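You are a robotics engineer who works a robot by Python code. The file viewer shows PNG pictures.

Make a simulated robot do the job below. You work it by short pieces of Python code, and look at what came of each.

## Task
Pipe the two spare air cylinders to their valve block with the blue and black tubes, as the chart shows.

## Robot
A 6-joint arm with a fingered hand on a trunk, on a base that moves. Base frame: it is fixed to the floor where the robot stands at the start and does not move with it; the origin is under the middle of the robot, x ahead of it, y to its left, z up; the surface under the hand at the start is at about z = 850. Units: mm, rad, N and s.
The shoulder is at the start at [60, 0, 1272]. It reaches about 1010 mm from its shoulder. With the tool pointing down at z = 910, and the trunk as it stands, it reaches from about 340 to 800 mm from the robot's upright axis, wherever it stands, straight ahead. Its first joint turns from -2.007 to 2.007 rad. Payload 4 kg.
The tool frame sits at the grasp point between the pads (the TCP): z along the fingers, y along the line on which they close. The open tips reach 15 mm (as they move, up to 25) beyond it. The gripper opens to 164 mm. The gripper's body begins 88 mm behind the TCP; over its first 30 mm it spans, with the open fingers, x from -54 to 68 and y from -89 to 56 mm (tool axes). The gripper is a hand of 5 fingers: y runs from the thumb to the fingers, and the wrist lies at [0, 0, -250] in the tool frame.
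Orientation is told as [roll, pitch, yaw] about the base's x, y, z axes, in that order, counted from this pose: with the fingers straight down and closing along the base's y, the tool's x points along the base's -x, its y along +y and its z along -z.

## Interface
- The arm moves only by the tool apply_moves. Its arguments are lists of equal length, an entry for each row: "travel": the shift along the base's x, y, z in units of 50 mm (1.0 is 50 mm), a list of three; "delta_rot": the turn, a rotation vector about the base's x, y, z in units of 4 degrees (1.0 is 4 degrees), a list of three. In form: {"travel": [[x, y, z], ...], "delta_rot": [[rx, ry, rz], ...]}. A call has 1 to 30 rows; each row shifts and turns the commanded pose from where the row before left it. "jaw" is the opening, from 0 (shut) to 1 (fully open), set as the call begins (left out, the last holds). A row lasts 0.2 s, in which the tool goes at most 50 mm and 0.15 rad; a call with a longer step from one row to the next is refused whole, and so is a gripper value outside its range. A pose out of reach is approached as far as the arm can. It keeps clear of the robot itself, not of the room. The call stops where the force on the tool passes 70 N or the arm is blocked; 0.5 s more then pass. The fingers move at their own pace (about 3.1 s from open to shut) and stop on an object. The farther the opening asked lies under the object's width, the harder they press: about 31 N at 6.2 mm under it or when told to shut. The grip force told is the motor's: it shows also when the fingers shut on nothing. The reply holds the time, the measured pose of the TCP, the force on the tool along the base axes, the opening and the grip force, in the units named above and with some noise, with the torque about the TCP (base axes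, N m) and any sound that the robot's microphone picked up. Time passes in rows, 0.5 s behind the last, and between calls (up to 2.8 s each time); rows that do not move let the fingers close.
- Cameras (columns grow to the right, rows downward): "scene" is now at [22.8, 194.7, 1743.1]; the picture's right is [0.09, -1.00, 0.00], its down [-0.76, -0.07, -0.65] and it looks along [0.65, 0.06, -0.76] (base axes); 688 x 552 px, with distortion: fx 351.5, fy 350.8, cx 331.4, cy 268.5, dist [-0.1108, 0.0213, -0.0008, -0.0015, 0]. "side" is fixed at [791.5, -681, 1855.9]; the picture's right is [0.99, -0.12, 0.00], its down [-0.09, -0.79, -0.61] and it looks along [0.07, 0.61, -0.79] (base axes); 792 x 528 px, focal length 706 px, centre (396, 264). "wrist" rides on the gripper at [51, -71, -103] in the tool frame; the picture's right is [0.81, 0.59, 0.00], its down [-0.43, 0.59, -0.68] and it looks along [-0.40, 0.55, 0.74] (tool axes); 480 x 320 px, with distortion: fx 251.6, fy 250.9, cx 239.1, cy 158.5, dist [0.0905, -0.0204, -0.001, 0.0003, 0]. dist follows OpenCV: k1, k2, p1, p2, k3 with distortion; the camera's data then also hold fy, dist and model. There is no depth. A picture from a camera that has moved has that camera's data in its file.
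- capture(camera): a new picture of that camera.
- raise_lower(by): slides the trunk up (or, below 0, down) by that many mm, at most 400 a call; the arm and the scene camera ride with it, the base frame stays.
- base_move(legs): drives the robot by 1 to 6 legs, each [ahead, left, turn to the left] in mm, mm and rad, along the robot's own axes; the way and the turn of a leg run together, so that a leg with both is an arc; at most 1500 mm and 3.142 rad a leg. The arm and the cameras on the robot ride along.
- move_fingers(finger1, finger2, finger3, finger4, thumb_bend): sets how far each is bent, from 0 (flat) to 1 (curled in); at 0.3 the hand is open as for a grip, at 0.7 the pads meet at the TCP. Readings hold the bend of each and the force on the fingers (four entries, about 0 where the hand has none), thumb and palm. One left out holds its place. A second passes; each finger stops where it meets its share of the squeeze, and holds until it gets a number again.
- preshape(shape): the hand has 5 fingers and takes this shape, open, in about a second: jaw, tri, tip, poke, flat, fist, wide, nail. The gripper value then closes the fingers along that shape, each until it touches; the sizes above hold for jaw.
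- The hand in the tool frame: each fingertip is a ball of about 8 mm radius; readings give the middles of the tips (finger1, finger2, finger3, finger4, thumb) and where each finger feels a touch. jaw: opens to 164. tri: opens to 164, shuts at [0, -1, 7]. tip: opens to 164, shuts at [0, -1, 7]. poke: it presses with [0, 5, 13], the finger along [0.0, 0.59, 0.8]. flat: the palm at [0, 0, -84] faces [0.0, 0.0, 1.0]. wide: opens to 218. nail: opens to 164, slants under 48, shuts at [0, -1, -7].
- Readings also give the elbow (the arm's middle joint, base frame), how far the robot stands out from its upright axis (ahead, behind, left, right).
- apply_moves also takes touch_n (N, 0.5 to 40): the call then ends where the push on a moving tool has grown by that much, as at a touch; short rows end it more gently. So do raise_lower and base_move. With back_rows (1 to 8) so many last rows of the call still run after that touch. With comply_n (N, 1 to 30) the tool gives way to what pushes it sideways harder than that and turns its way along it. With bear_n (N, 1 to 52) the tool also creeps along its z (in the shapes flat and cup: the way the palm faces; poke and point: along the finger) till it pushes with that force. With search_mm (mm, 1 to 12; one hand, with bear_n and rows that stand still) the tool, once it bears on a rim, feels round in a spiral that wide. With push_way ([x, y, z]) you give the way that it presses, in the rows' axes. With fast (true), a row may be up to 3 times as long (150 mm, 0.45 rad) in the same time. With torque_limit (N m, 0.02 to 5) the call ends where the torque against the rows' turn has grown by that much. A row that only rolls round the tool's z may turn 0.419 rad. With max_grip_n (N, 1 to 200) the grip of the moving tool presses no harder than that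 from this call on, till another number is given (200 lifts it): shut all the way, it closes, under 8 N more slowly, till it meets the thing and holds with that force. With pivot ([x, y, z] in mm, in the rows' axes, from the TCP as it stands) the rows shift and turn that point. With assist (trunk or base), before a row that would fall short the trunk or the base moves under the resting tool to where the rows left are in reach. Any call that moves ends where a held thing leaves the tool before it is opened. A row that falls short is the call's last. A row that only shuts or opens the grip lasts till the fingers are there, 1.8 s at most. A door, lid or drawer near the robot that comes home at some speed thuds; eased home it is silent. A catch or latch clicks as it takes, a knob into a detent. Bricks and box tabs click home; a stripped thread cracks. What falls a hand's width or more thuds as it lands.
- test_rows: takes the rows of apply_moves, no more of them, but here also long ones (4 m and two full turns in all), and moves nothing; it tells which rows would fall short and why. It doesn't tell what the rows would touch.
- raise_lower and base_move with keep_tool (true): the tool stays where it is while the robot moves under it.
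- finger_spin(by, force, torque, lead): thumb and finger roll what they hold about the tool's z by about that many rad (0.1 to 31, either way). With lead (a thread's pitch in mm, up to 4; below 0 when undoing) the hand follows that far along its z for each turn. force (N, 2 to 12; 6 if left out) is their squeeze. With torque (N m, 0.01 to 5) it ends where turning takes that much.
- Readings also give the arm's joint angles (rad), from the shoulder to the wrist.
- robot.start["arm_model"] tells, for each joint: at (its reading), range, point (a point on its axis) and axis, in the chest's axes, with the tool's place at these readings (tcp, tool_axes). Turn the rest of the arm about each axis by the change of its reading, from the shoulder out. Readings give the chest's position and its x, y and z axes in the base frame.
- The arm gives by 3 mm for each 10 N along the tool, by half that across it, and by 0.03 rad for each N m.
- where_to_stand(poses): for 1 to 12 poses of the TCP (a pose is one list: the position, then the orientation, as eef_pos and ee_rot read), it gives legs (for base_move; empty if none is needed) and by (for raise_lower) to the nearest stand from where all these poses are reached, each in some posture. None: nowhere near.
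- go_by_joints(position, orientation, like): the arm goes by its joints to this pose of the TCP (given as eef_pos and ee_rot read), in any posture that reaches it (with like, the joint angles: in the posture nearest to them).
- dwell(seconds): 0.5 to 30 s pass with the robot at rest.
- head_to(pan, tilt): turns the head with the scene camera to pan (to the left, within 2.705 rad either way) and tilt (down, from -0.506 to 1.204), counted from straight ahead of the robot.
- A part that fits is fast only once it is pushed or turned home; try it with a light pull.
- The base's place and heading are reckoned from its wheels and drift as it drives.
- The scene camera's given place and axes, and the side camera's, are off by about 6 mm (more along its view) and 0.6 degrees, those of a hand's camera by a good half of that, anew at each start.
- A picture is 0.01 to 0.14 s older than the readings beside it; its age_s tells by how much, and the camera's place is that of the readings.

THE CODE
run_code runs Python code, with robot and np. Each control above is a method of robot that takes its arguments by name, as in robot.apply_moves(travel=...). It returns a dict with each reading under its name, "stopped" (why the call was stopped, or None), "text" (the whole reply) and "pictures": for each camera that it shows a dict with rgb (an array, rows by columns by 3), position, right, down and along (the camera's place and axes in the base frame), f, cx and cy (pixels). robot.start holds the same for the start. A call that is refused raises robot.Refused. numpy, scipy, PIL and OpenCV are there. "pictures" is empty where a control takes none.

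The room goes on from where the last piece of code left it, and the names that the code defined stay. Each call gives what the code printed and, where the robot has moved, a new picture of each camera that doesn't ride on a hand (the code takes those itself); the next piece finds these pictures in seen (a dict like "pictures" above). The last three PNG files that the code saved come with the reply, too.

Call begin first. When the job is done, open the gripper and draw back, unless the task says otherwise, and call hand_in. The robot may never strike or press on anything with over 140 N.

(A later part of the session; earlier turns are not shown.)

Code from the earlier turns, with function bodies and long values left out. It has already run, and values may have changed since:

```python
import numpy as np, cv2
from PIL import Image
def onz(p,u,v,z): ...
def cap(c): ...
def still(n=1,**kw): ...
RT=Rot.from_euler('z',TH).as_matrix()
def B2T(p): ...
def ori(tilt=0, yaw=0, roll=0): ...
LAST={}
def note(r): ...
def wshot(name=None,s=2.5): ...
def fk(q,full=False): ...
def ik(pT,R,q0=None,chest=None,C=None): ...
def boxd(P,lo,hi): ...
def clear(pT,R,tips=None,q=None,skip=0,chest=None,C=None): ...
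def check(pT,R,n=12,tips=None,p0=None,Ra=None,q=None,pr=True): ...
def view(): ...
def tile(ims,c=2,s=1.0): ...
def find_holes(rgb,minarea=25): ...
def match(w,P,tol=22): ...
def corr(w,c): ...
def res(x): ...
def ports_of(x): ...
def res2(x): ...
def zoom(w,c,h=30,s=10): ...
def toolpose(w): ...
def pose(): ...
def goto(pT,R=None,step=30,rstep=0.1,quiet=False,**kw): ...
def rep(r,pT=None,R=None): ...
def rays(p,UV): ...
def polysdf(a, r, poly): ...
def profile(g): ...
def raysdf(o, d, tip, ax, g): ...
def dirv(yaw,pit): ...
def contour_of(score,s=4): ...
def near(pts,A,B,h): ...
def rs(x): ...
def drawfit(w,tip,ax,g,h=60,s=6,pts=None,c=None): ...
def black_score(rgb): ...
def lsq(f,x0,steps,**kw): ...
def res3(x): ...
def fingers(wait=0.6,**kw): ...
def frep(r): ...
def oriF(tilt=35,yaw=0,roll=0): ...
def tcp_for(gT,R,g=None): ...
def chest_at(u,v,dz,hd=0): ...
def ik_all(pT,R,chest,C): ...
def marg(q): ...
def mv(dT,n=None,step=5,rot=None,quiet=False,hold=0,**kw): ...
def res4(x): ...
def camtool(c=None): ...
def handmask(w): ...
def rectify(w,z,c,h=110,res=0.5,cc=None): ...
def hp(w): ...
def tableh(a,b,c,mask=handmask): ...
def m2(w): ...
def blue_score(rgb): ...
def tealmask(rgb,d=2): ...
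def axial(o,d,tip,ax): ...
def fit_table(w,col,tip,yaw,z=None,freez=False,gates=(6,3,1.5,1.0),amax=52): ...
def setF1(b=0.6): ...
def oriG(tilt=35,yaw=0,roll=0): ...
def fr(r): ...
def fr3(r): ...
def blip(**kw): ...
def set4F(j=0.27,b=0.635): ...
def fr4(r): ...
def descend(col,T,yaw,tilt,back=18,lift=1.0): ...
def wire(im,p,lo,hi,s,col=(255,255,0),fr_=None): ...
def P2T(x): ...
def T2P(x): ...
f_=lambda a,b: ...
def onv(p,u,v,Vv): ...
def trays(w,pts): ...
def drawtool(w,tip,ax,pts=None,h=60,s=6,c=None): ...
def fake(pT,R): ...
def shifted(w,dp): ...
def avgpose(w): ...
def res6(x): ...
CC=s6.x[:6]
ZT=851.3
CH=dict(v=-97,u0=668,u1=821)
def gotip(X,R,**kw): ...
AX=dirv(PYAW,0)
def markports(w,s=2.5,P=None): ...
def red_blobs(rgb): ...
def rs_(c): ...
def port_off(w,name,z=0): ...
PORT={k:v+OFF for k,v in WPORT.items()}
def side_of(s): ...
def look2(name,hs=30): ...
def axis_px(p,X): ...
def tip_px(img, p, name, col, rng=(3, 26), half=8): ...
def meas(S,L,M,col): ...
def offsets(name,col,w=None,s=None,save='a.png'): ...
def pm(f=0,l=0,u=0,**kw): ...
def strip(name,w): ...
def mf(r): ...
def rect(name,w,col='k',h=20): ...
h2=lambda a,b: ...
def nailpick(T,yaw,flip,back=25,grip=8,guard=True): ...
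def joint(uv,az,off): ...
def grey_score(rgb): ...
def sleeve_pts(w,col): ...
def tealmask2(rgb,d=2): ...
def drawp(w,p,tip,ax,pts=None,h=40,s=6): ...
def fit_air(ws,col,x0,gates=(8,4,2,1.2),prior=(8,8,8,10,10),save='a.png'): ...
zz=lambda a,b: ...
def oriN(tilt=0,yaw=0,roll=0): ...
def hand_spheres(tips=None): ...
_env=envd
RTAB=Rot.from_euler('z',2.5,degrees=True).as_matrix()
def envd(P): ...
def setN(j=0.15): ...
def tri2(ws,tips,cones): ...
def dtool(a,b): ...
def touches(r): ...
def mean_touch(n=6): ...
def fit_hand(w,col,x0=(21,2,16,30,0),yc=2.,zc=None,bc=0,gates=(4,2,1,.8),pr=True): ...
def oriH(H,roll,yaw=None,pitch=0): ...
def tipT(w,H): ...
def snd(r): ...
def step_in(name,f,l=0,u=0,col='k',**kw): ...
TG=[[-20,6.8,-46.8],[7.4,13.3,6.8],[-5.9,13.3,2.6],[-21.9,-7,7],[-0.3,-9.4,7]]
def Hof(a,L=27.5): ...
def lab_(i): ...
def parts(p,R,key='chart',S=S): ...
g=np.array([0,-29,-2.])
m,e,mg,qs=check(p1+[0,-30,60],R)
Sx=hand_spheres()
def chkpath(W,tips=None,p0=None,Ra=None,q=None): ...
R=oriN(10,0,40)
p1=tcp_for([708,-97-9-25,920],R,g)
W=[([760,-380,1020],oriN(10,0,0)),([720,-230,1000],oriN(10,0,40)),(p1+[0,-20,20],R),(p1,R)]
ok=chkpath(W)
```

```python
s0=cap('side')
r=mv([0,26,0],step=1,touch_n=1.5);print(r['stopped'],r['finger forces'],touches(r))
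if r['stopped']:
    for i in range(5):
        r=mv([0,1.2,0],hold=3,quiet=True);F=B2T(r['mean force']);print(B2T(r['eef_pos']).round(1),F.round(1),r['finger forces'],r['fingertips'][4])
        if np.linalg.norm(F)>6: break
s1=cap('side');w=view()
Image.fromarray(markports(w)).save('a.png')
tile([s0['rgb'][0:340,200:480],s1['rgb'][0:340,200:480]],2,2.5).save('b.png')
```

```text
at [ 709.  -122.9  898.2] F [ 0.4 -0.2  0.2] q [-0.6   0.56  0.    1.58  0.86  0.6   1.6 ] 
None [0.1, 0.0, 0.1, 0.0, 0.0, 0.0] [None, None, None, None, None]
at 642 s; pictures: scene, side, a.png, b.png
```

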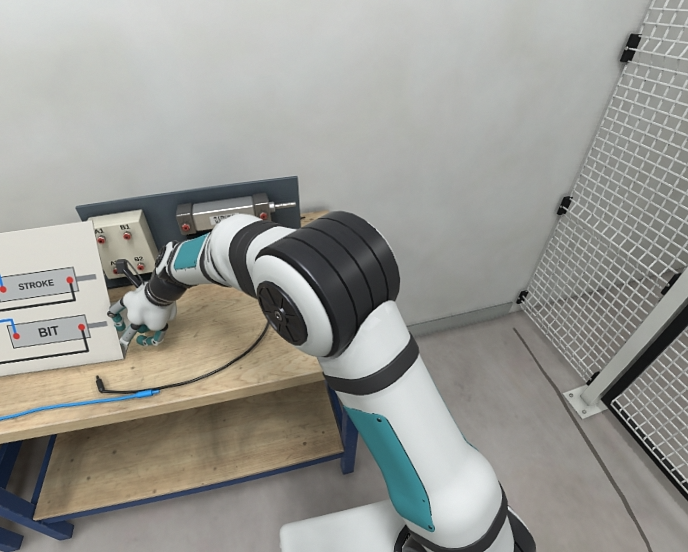

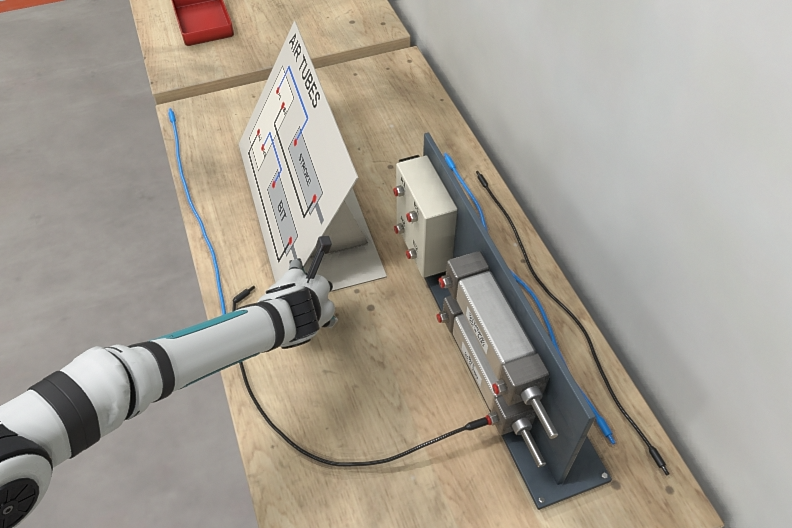

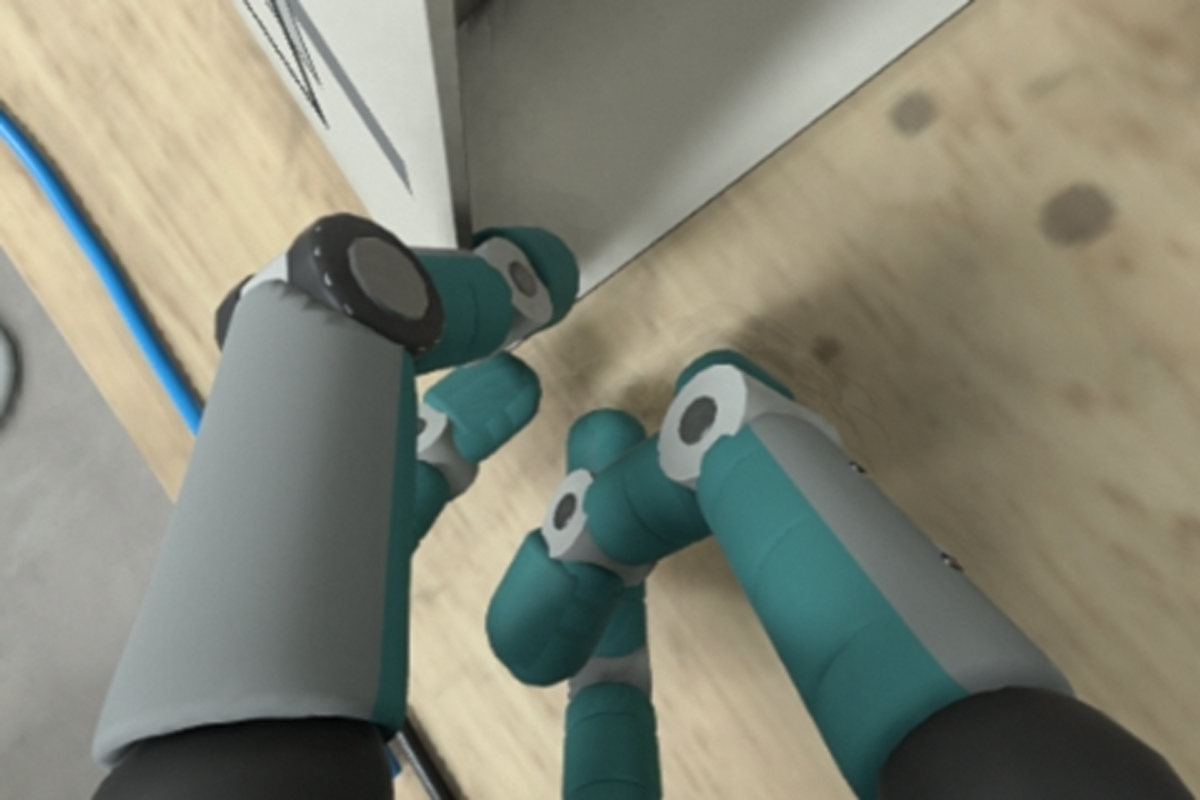

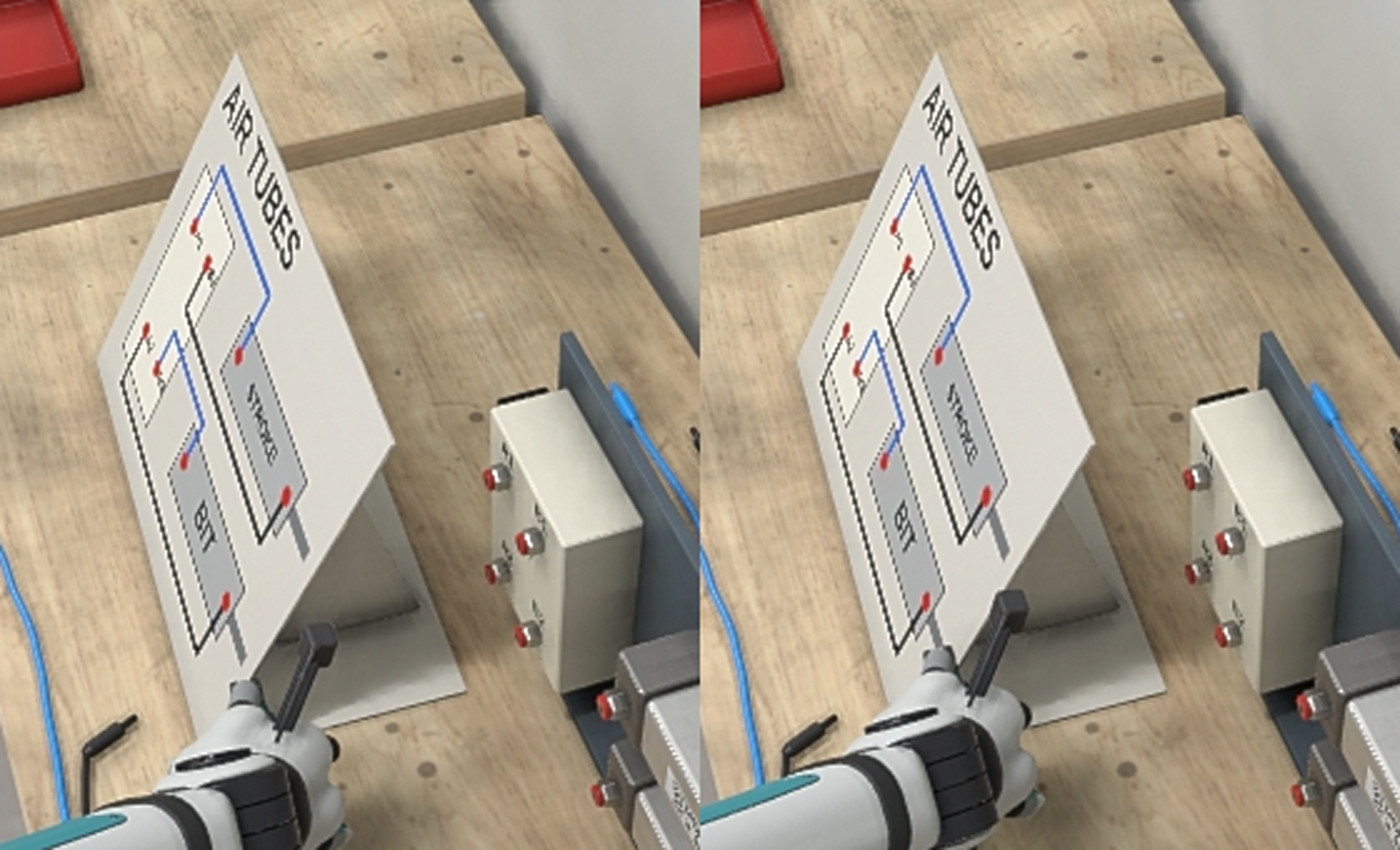

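```python
ims=[]
for i in range(7):
    r=mv([0,1.3,0],hold=2,quiet=True,touch_n=5);F=B2T(r.get('mean force',r['contact_force']));print(B2T(r['eef_pos']).round(1),F.round(1),r['finger forces'],r['fingertips'][4],r['stopped'])
    ims.append(zoom(cap('wrist'),(190,85),45,4))
    if np.linalg.norm(F)>5 or r['stopped']: break
tile(ims,4).save('a.png')
```

```text
[ 709.1 -122.7  897.4] [-0.5 -0.3 -0.3] [0.1, 0.1, 0.0, 0.0, 0.0, 0.1] [0.0, -24.0, 6.8] None
[ 708.3 -121.2  896.6] [ 0.5 -0.9  0. ] [0.0, 0.1, 0.1, 0.0, 0.4, 0.0] [-0.3, -24.1, 6.6] None
[ 707.8 -121.8  895.8] [-0.2 -1.1  0. ] [0.1, 0.1, 0.1, 0.1, 0.9, 0.1] [-0.7, -25.9, 5.9] None
[ 708.3 -118.5  897.3] [-0.3  0.1 -0.3] [0.0, 0.0, 0.0, 0.0, 0.4, 0.0] [-0.9, -23.2, 6.3] None
[ 706.7 -117.1  897.4] [ 0.  -0.3  0.2] [0.1, 0.1, 0.1, 0.0, 1.1, 0.0] [0.3, -22.7, 5.8] None
[ 707.5 -116.6  897.5] [ 0.2 -0.7  0.4] [0.0, 0.0, 0.0, 0.1, 0.3, 0.0] [0.3, -22.7, 5.8] None
[ 707.3 -115.9  896.8] [ 0.1 -1.1 -0. ] [0.0, 0.1, 0.0, 0.0, 1.0, 0.0] [0.5, -24.0, 6.2] None
at 649 s; pictures: scene, side, a.png
```

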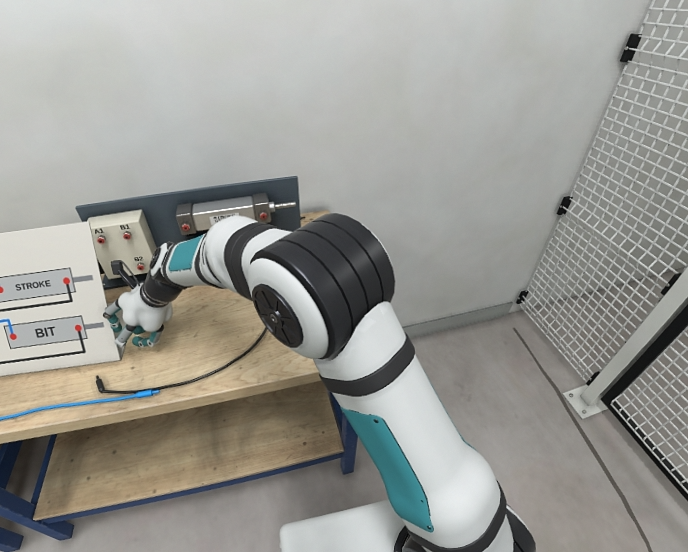

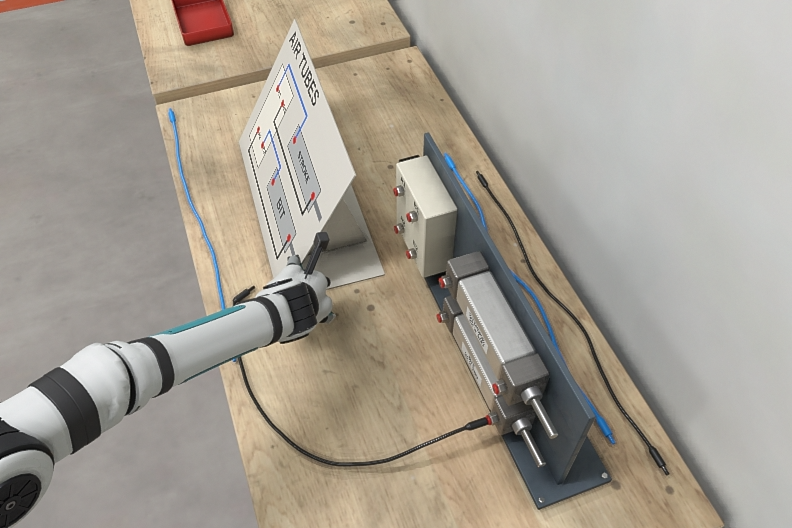

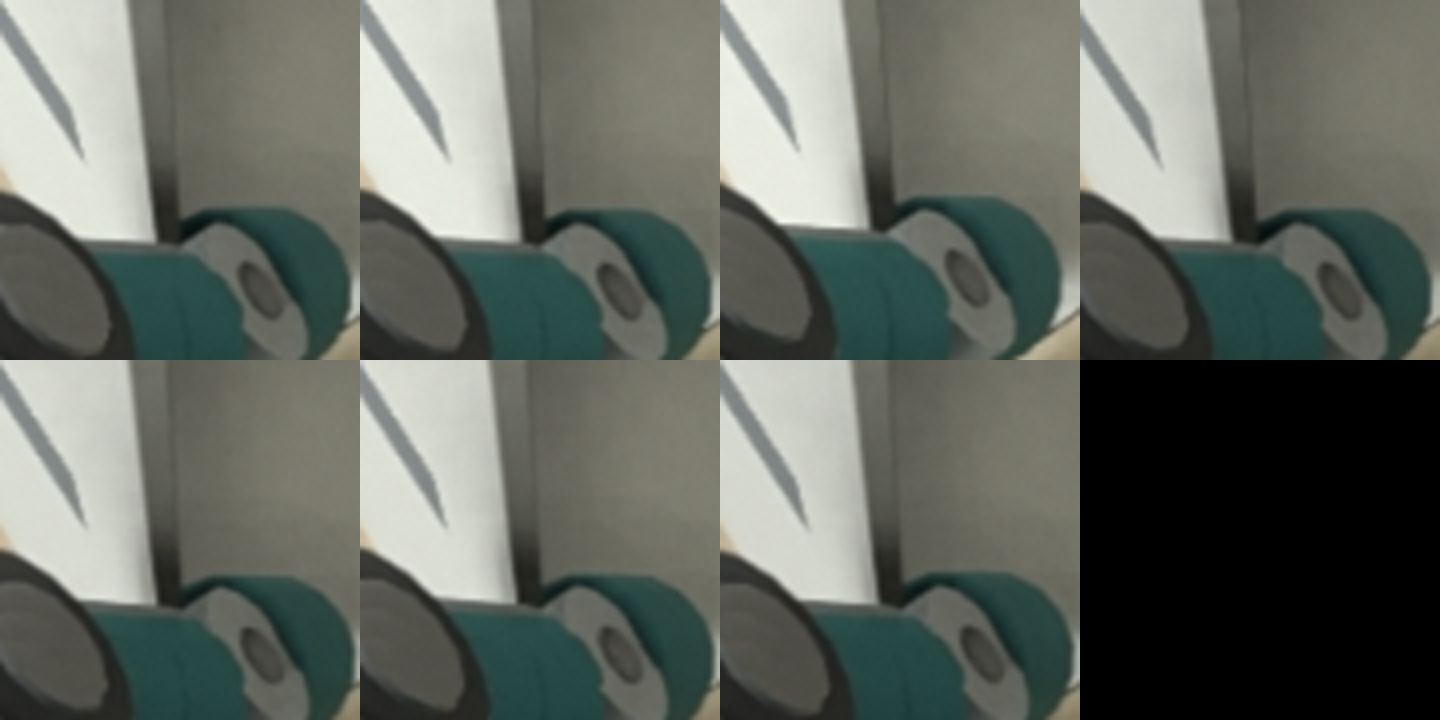

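```python
SCH0=s0
s1=cap('side')
def cz(s,pts,h=12,k=10): return [zoom(s,c,h,k) for c in pts]
CP=[(294,21),(358,177),(239,143),(386,277),(282,302)]
tile(cz(SCH0,CP)+cz(s1,CP),5).save('a.png')
for dv,du in((10,0),(45,0),(45,-20),(70,0),(90,0)):
    CH.update(v=-97+dv,u0=668+du,u1=821+du)
    for name in('A2','A1','B1'):
        SK=[PORT[name]];row=[]
        for a,roll in((30,35),(30,50),(30,75),(42,20),(42,35),(42,50),(42,70),(42,85),(50,70)):
            Hh=Hof(a);R=oriH(Hh,roll);m=999
            for f in(-15,17): m=min(m,clear(tcp_for(PORT[name]+AX*f,R,Hh[:3]),R,TG)['chart'])
            row.append('%d/%d:%d'%(a,roll,m))
        print(dv,du,name,'  '.join(row))
CH.update(v=-97+17,u0=668,u1=821)
```

```text
10 0 A2 30/35:-12  30/50:0  30/75:26  42/20:-33  42/35:-16  42/50:-11  42/70:3  42/85:13  50/70:-7
10 0 A1 30/35:-13  30/50:-11  30/75:-11  42/20:-12  42/35:-11  42/50:-12  42/70:-10  42/85:-10  50/70:-13
10 0 B1 30/35:11  30/50:16  30/75:22  42/20:-5  42/35:6  42/50:8  42/70:12  42/85:15  50/70:5
45 0 A2 30/35:7  30/50:28  30/75:39  42/20:-16  42/35:-4  42/50:14  42/70:30  42/85:35  50/70:21
45 0 A1 30/35:-11  30/50:-7  30/75:0  42/20:-11  42/35:-8  42/50:-8  42/70:-10  42/85:-8  50/70:-9
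45 0 B1 30/35:40  30/50:48  30/75:50  42/20:26  42/35:36  42/50:42  42/70:44  42/85:46  50/70:39
45 -20 A2 30/35:17  30/50:37  30/75:56  42/20:-13  42/35:5  42/50:23  42/70:41  42/85:50  50/70:29
45 -20 A1 30/35:0  30/50:6  30/75:11  42/20:-12  42/35:-6  42/50:1  42/70:4  42/85:7  50/70:1
45 -20 B1 30/35:49  30/50:55  30/75:60  42/20:32  42/35:45  42/50:47  42/70:51  42/85:54  50/70:44
70 0 A2 30/35:30  30/50:44  30/75:50  42/20:-16  42/35:20  42/50:39  42/70:43  42/85:45  50/70:39
70 0 A1 30/35:10  30/50:15  30/75:20  42/20:-5  42/35:5  42/50:8  42/70:11  42/85:14  50/70:4
70 0 B1 30/35:63  30/50:71  30/75:73  42/20:49  42/35:60  42/50:66  42/70:67  42/85:68  50/70:62
90 0 A2 30/35:49  30/50:57  30/75:64  42/20:3  42/35:40  42/50:52  42/70:54  42/85:57  50/70:51
90 0 A1 30/35:26  30/50:33  30/75:36  42/20:11  42/35:21  42/50:27  42/70:29  42/85:32  50/70:23
90 0 B1 30/35:82  30/50:89  30/75:92  42/20:68  42/35:79  42/50:85  42/70:85  42/85:87  50/70:82
at 649 s; pictures: a.png
```

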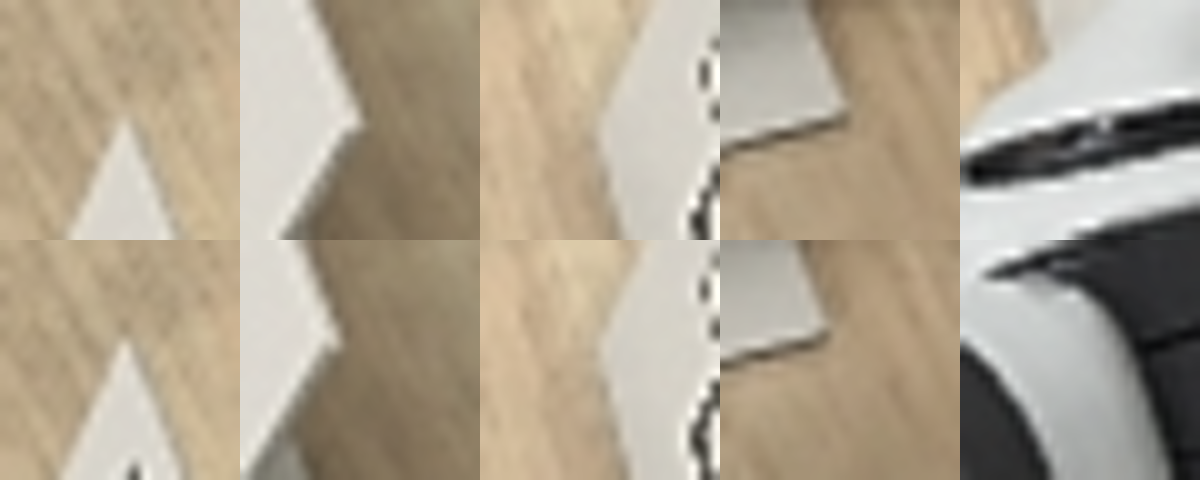

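```python
def cpx(c,xy,h=12,k=10): return np.array([round(c[0])-h+(xy[0]+.5)/k-.5,round(c[1])-h+(xy[1]+.5)/k-.5])
ZC=[1114,1114,ZT+2,ZT+2]
C0px=[cpx(CP[0],(127,115)),cpx(CP[1],(122,127)),cpx(CP[2],(117,133)),cpx(CP[3],(128,116))]
C1px=[cpx(CP[0],(126,99)),cpx(CP[1],(101,106)),cpx(CP[2],(118,115)),cpx(CP[3],(110,93))]
ps=side_of(SCH0)
CH0=np.array([B2T(onz(ps,*p,z)) for p,z in zip(C0px,ZC)]);CH1=np.array([B2T(onz(ps,*p,z)) for p,z in zip(C1px,ZC)])
print(CH0.round(1));print((CH1-CH0).round(1));print(np.round(C0px,1))
sc0=cap('scene');Image.fromarray(cv2.resize(sc0['rgb'][200:440,0:240],None,fx=4,fy=4,interpolation=cv2.INTER_CUBIC)).save('a.png')
```

```text
[[ 817.3  329.4 1114. ]
 [ 816.6  -95.  1114. ]
 [ 666.9  330.3  853.3]
 [ 857.1  -94.4  853.3]]
[[ 1.   5.   0. ]
 [-1.8  5.2  0. ]
 [ 1.2  5.4  0. ]
 [-1.5  5.9  0. ]]
[[294.2  20. ]
 [357.8 177.2]
 [238.2 143.8]
 [386.4 276.2]]
at 649 s; pictures: a.png
```

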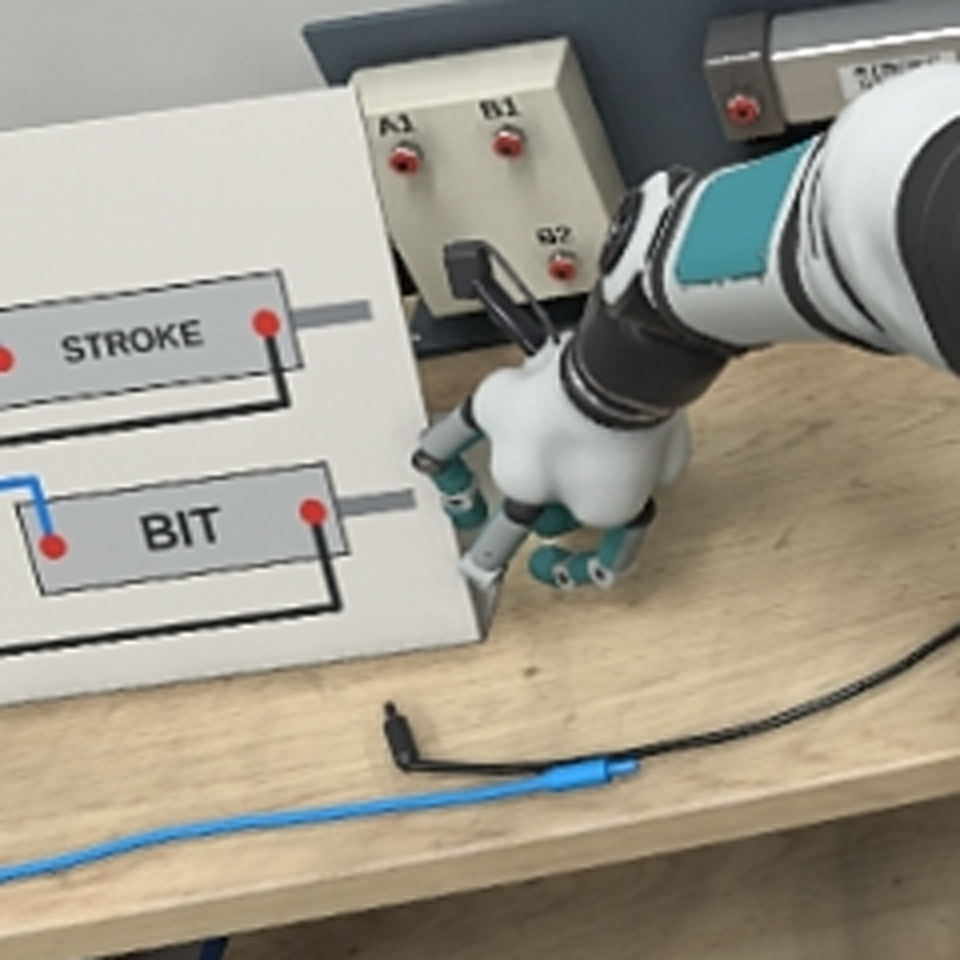

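```python
ims=[]
for i in range(3):
    r=mv([-4,24,0],step=2,touch_n=3);print(r['stopped'],r['finger forces'])
    ims.append(cap('side')['rgb'][0:340,180:460])
    if r['stopped']: break
tile(ims,3,1.7).save('a.png')
Image.fromarray(markports(view())).save('b.png')
```

```text
at [702.6 -92.4 898.7] F [ 0.7 -1.5  0.1] q [-0.65  0.59  0.    1.52  0.82  0.58  1.68] 
None [0.0, 0.0, 0.1, 0.1, 0.9, 0.0]
at [699.4 -68.8 897.5] F [-0.2 -1.2  0.7] q [-0.68  0.62  0.    1.48  0.79  0.58  1.74] 
None [0.0, 0.1, 0.0, 0.0, 1.3, 0.1]
at [694.1 -45.7 898.1] F [0.1 0.5 1. ] q [-0.72  0.65  0.    1.42  0.75  0.57  1.81] 
None [0.1, 0.1, 0.0, 0.0, 1.1, 0.1]
at 658 s; pictures: scene, side, a.png, b.png
```

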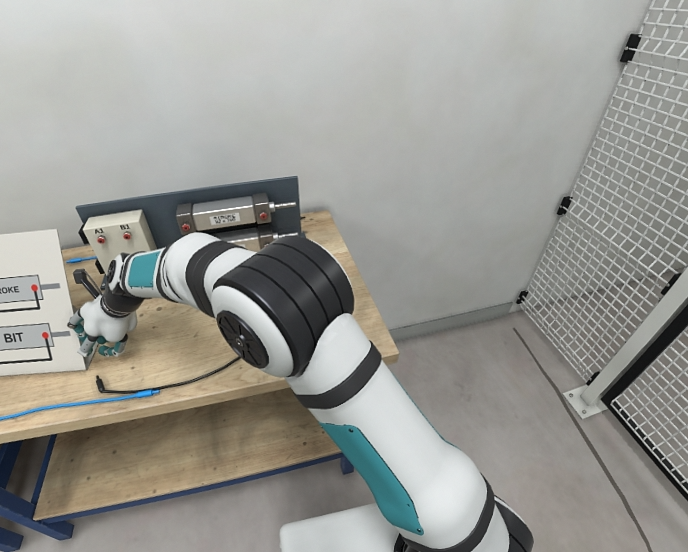

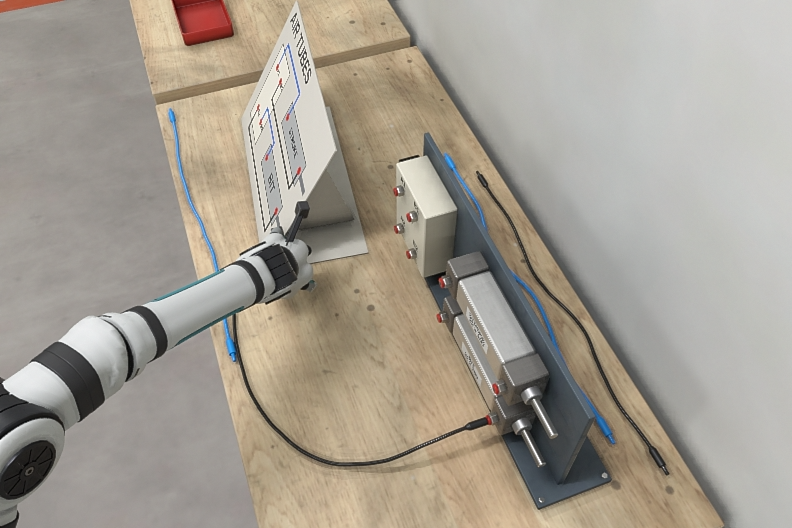

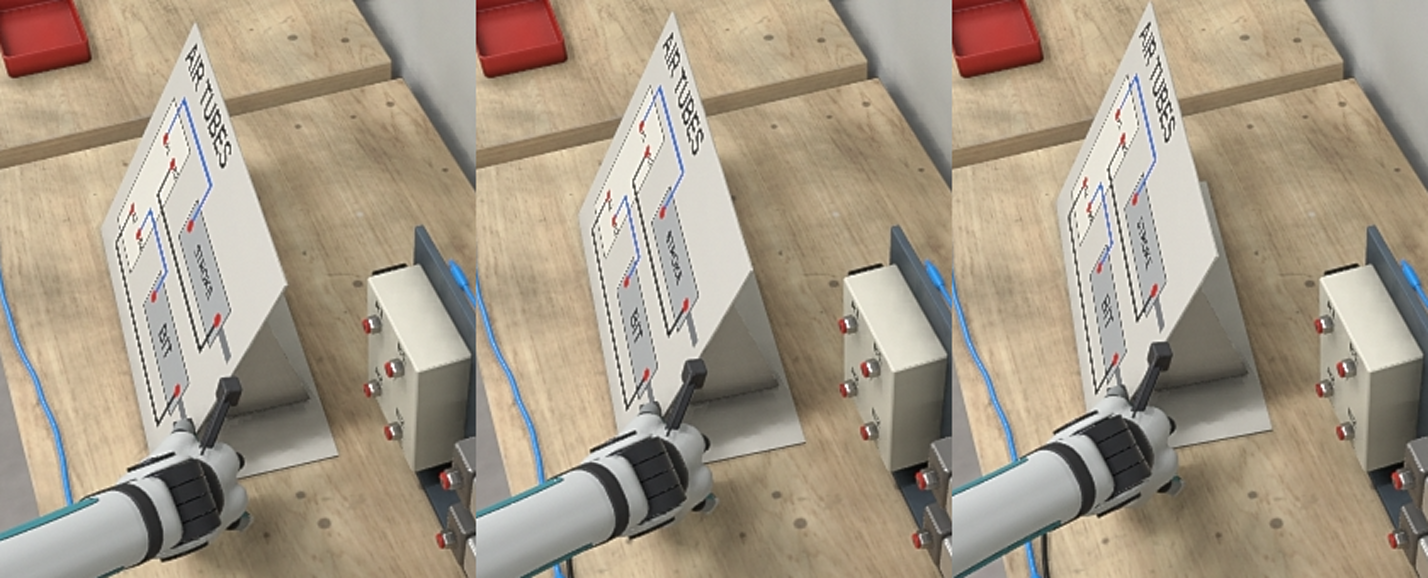

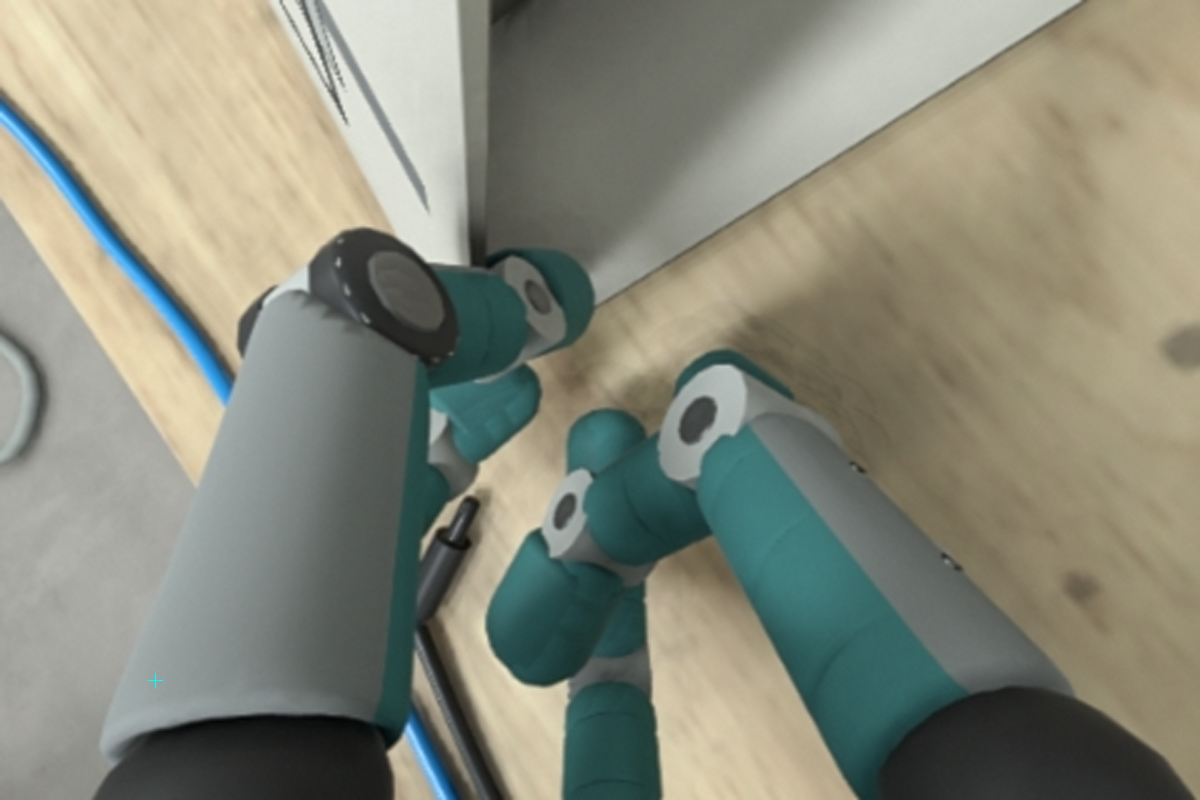

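```python
r=mv([0,-40,10],step=10);r=goto([680,-200,1000],oriN(5,0,15),step=25)
s1=cap('side');CP2=[(297,2),(336,151),(240,121),(367,252),(264,266)]
tile(cz(s1,CP2),5).save('a.png')
```

```text
at [693.2 -85.2 908.5] F [-0.  -0.5  0.1] q [-0.67  0.57  0.    1.53  0.8   0.58  1.72] 
at [ 681.6 -201.6  998.6] F [-0.3 -0.  -0.7] err [ 1.6 -1.6 -1.4] rot 0.20deg q [-0.63  0.43  0.    1.38  0.18  1.12  2.15]
at 661 s; pictures: scene, side, a.png
```

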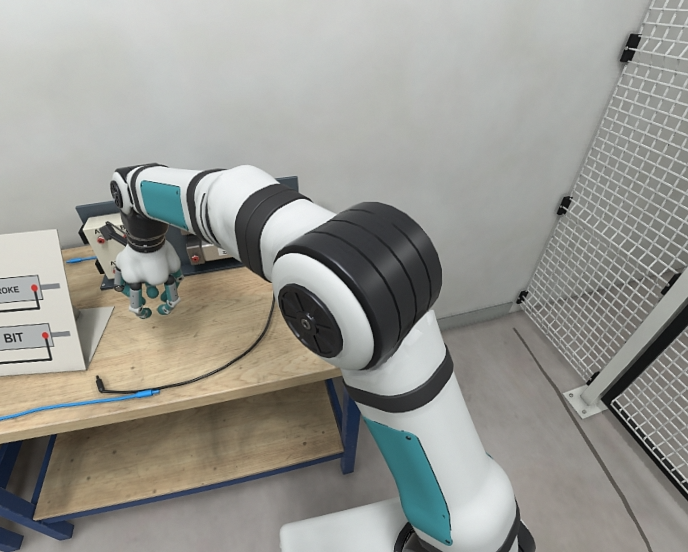

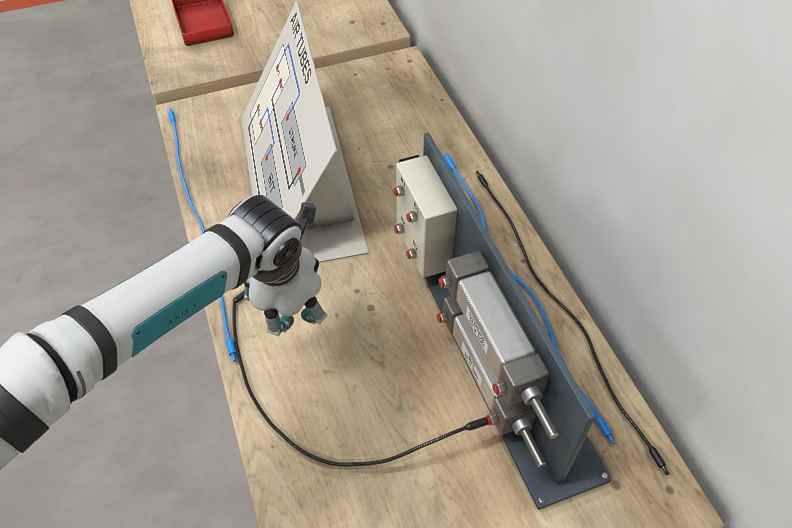

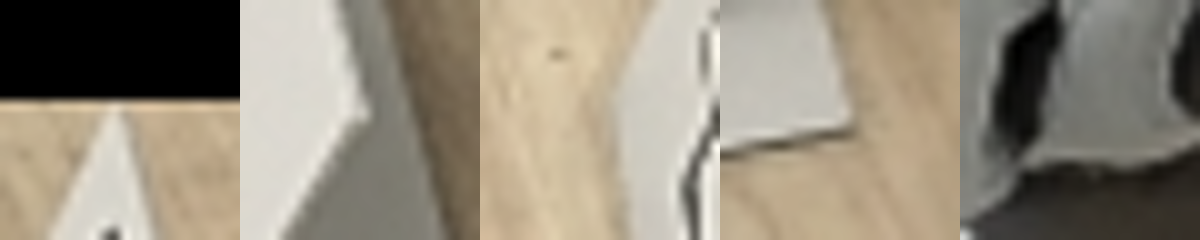

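```python
def rigid2(A,B):
    a=A[:,:2]-A[:,:2].mean(0);b=B[:,:2]-B[:,:2].mean(0);th=np.arctan2((a[:,0]*b[:,1]-a[:,1]*b[:,0]).sum(),(a*b).sum())
    return th,B[:,:2].mean(0)-A[:,:2].mean(0),A[:,:2].mean(0)
C2px=[cpx(CP2[0],(117,95)),cpx(CP2[1],(130,113)),cpx(CP2[2],(133,97)),cpx(CP2[3],(134,128))]
CH2=np.array([B2T(onz(ps,*p,z)) for p,z in zip(C2px,ZC)]);print(CH2.round(1));CHT=rigid2(CH0,CH2);print(np.degrees(CHT[0]),CHT[1])
def chartd(P):
    th,t,c=CHT;Q=np.array(P,float).copy();Rm=np.array([[np.cos(th),-np.sin(th)],[np.sin(th),np.cos(th)]])
    Q[:,:2]=(Q[:,:2]-c-t)@Rm+c
    a=np.array([667,853.]);b=np.array([817,1114.]);e=(b-a)/np.linalg.norm(b-a);n=np.array([-e[1],e[0]])
    X=np.c_[(Q[:,[0,2]]-a)@e,Q[:,1],(Q[:,[0,2]]-a)@n]
    return np.minimum(boxd(X,[0,-95,-4],[np.linalg.norm(b-a),331,0]),boxd(Q,[667,-95,850],[858,331,ZT+2]))
def envd(P):
    P=np.atleast_2d(P);o=_env(P);Q=(P-[562,-677,0])@RTAB;o['table']=boxd(Q,[0,0,815],[600,1190,ZT]);o['chart']=chartd(P);return o
r=goto([640,-200,990],oriN(0,0,0),quiet=True)
r=note(robot.preshape(shape='nail'));r=note(still(10,jaw=.16));frep(r)
NT=r['fingertips']
m=check([600,-120,950],oriN(0,-20))
r=goto([600,-120,950],oriN(0,-20));w=view();Image.fromarray(markports(w,2)).save('a.png')
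```

```text
[[ 836.3  395.7 1114. ]
 [ 802.   -28.3 1114. ]
 [ 686.4  408.7  853.3]
 [ 841.4  -32.   853.3]]
-4.6433512223785565 [ 2.05 68.43]
bend [0.0, 0.7, 0.7, 0.0, 0.58] tips [[113.4, -35.8, -11.1], [11.9, 16.3, -8.0], [-13.2, 17.3, -7.2], [-111.8, -36.6, -11.3], [-0.1, -20.6, -6.9]] ff [0.1, 0.1, 0.0, 0.0, 0.0, 0.1] grip 0.0 open 26.8
  chk {'table': 97, 'panel': 146, 'fit': 151, 'chart': 78, 'wall': 432} ikerr 0.0 margin 0.04 j5 min|q5| 1.34 qend [-0.87  0.64  0.    1.16  0.    1.34  2.79]
at [ 601.1 -120.6  951. ] F [ 0.2 -0.2 -0.4] err [ 1.1 -0.6  1. ] rot 0.24deg q [-0.87  0.63  0.    1.18 -0.    1.34  2.79]
at 669 s; pictures: scene, side, a.png
```

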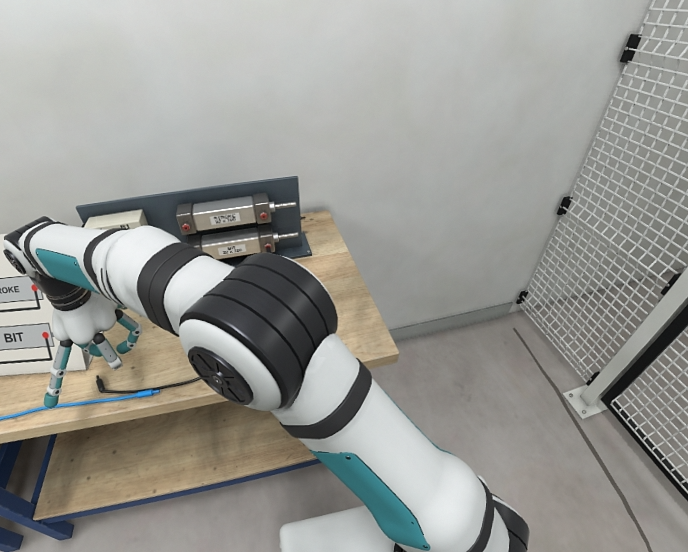

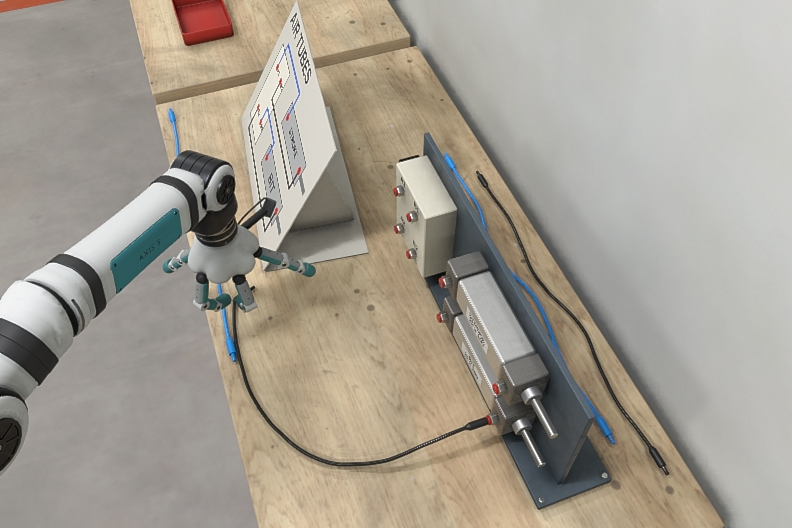

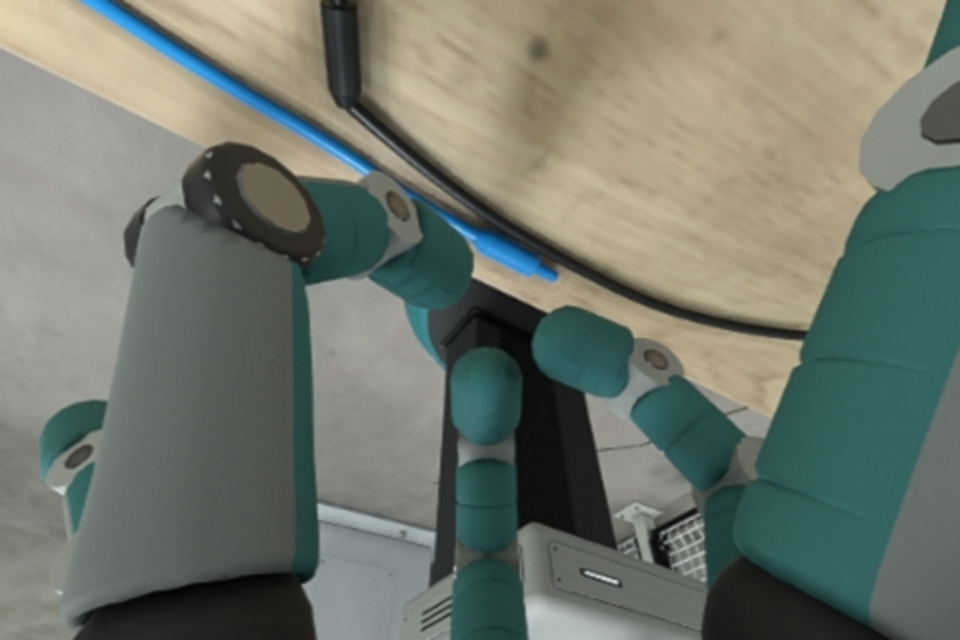

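```python
p=corr(w,CC);a=B2T(onz(p,*h2(340,8),ZT+5.5));b=B2T(onz(p,*h2(346,105),ZT+5.5));print(a,b)
yaw=np.degrees(np.arctan2(*(a-b)[[1,0]]));T=a+dirv(yaw,0)*13
r=goto([612,-100,930],oriN(0,-20));w=view()
T,yaw,im=fit_table(w,'k',T,yaw,amax=42);Image.fromarray(im).save('a.png')
SK=[np.zeros(3)]
for py,flip in((yaw,False),(yaw,True),(0,True),(-10,True)):
    R=ori(0,py+(180 if flip else 0));gq=T-dirv(yaw,0)*25;c=tcp_for([gq[0],gq[1],853],R,np.array([0,-1.5,0]))
    print(py,flip,clear(c,R,NT),[q.round(2) for q in ik_all(c,R,np.array(LAST['chest position']),np.array(LAST['chest axes']).T)][:1], (c+np.array(NT)[[0,3]]@(RT.T@R).T).round(0).tolist())
```

```text
[614.03 -54.47 856.8 ] [586.85 -68.11 856.8 ]
at [612.1 -98.8 928.5] F [-0.4  0.2  0.5] err [ 0.1  1.2 -1.5] rot 0.17deg q [-0.87  0.72  0.    1.08  0.    1.35  2.79] 
sleeve tip [626.6 -45.9 856.8] yaw 27.2 n 189 rms 0.11
27.216496431765613 False {'table': 0, 'panel': 174, 'fit': 165, 'chart': 11, 'wall': 462} [array([-0.92,  0.88,  0.  ,  0.98,  0.  ,  1.27, -1.12])] [[519.0, -140.0, 864.0], [720.0, -37.0, 864.0]]
27.216496431765613 True {'table': 0, 'panel': 208, 'fit': 207, 'chart': -9, 'wall': 493} [array([-0.92,  0.88,  0.  ,  0.99,  0.  ,  1.27,  2.01])] [[690.0, 25.0, 864.0], [489.0, -77.0, 864.0]]
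0 True {'table': 0, 'panel': 176, 'fit': 169, 'chart': 2, 'wall': 464} [array([-0.92,  0.88,  0.  ,  1.  ,  0.  ,  1.27,  2.49])] [[718.0, -23.0, 864.0], [493.0, -22.0, 864.0]]
-10 True {'table': 0, 'panel': 172, 'fit': 163, 'chart': 15, 'wall': 460} [array([-0.92,  0.88,  0.  ,  1.  ,  0.  ,  1.27,  2.66])] [[722.0, -43.0, 864.0], [500.0, -3.0, 864.0]]
at 670 s; pictures: scene, side, a.png
```

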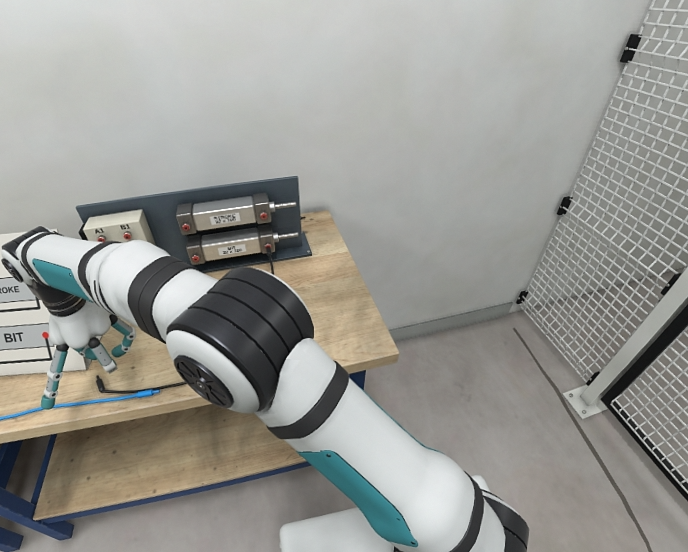

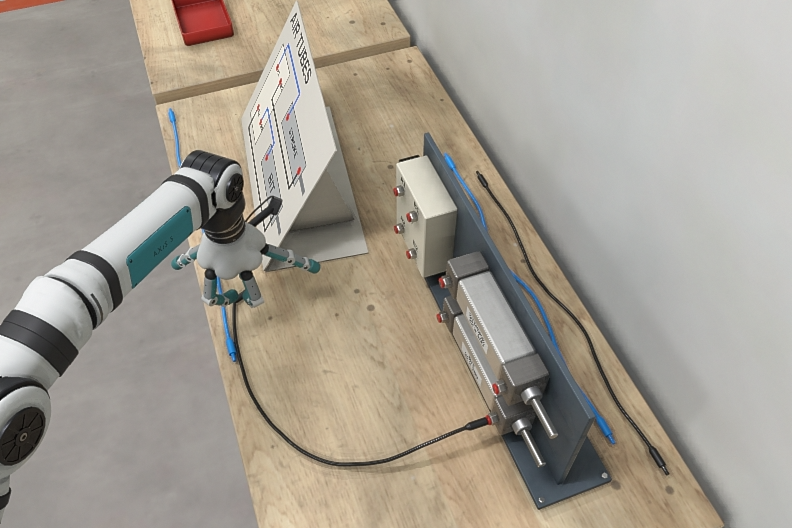

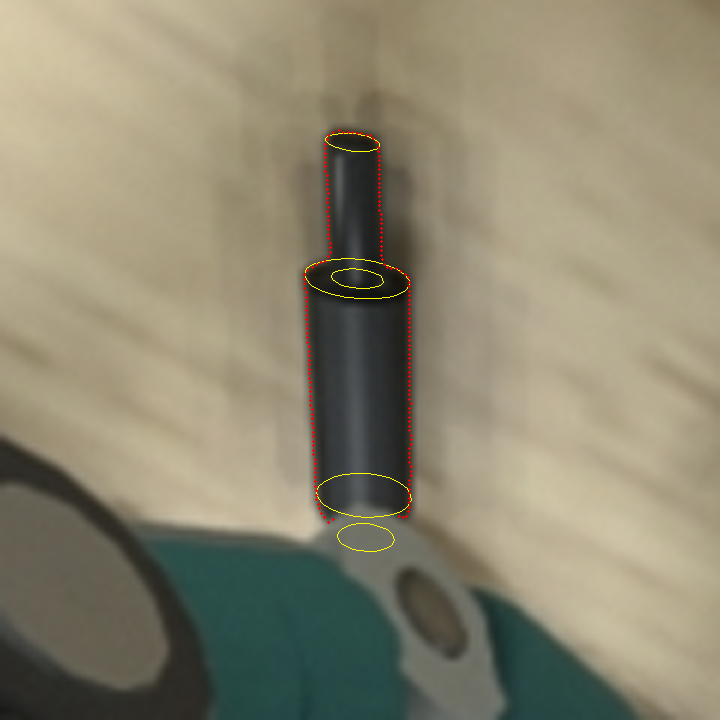

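```python
py=22
R=ori(0,py);gq=T-dirv(yaw,0)*25;c=tcp_for([gq[0],gq[1],853],R,np.array([0,-1.5,0]))
W=[([590,-170,935],oriN(0,-20)),([590,-170,935],oriN(0,90)),([590,-170,935],R),([c[0],c[1],890],R),(c,R)]
ok=chkpath(W)
if ok:
    for p,R_ in W[:-1]: r=goto(p,R_,step=25,rstep=.14)
    w=view();T2,yaw2,im=fit_table(w,'k',T,yaw,amax=42);Image.fromarray(markports(w,2)).save('a.png');Image.fromarray(im).save('b.png')
```

```text
chk {'table': 76, 'panel': 165, 'fit': 151, 'chart': 55, 'wall': 453} ikerr 0.0 margin 0.08 j5 min|q5| 1.23 qend [-0.83  0.5   0.    1.4   0.    1.23  2.74]
  chk {'table': 82, 'panel': 188, 'fit': 176, 'chart': 59, 'wall': 474} ikerr 0.0 margin 0.18 j5 min|q5| 1.23 qend [-0.83  0.5   0.    1.4   0.    1.23  0.82]
  chk {'table': 82, 'panel': 189, 'fit': 178, 'chart': 122, 'wall': 474} ikerr 0.0 margin 0.18 j5 min|q5| 1.23 qend [-0.83  0.5   0.    1.4   0.    1.23 -1.13]
  chk {'table': 37, 'panel': 170, 'fit': 157, 'chart': 20, 'wall': 460} ikerr 0.0 margin 0.07 j5 min|q5| 1.24 qend [-0.92  0.86  0.    0.94  0.    1.35 -1.03]
  chk {'table': 0, 'panel': 170, 'fit': 157, 'chart': 20, 'wall': 460} ikerr 0.0 margin 0.07 j5 min|q5| 1.27 qend [-0.92  0.88  0.    0.98  0.    1.27 -1.03]
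at [ 592.7 -171.5  934.3] F [ 0.6 -0.6 -0.3] err [ 2.7 -1.5 -0.7] rot 0.17deg q [-0.82  0.5   0.    1.41  0.    1.23  2.74] 
at [ 588.1 -170.5  936.8] F [-0.8  0.1 -0.2] err [-1.9 -0.5  1.8] rot 0.55deg q [-0.83  0.49  0.    1.42 -0.    1.23  0.83] 
at [ 590.  -167.3  933.8] F [ 0.8 -0.3  0. ] err [ 0.   2.7 -1.2] rot 0.67deg q [-0.83  0.5   0.    1.4   0.    1.24 -1.13] 
at [606.3 -55.3 890.7] F [ 0.2 -0.4  0.1] err [2.5 0.7 0.7] rot 0.34deg q [-0.92  0.85  0.    0.94  0.    1.34 -1.03] 
sleeve tip [626.9 -47.1 856.8] yaw 27.6 n 92 rms 0.10
at 679 s; pictures: scene, side, a.png, b.png
```

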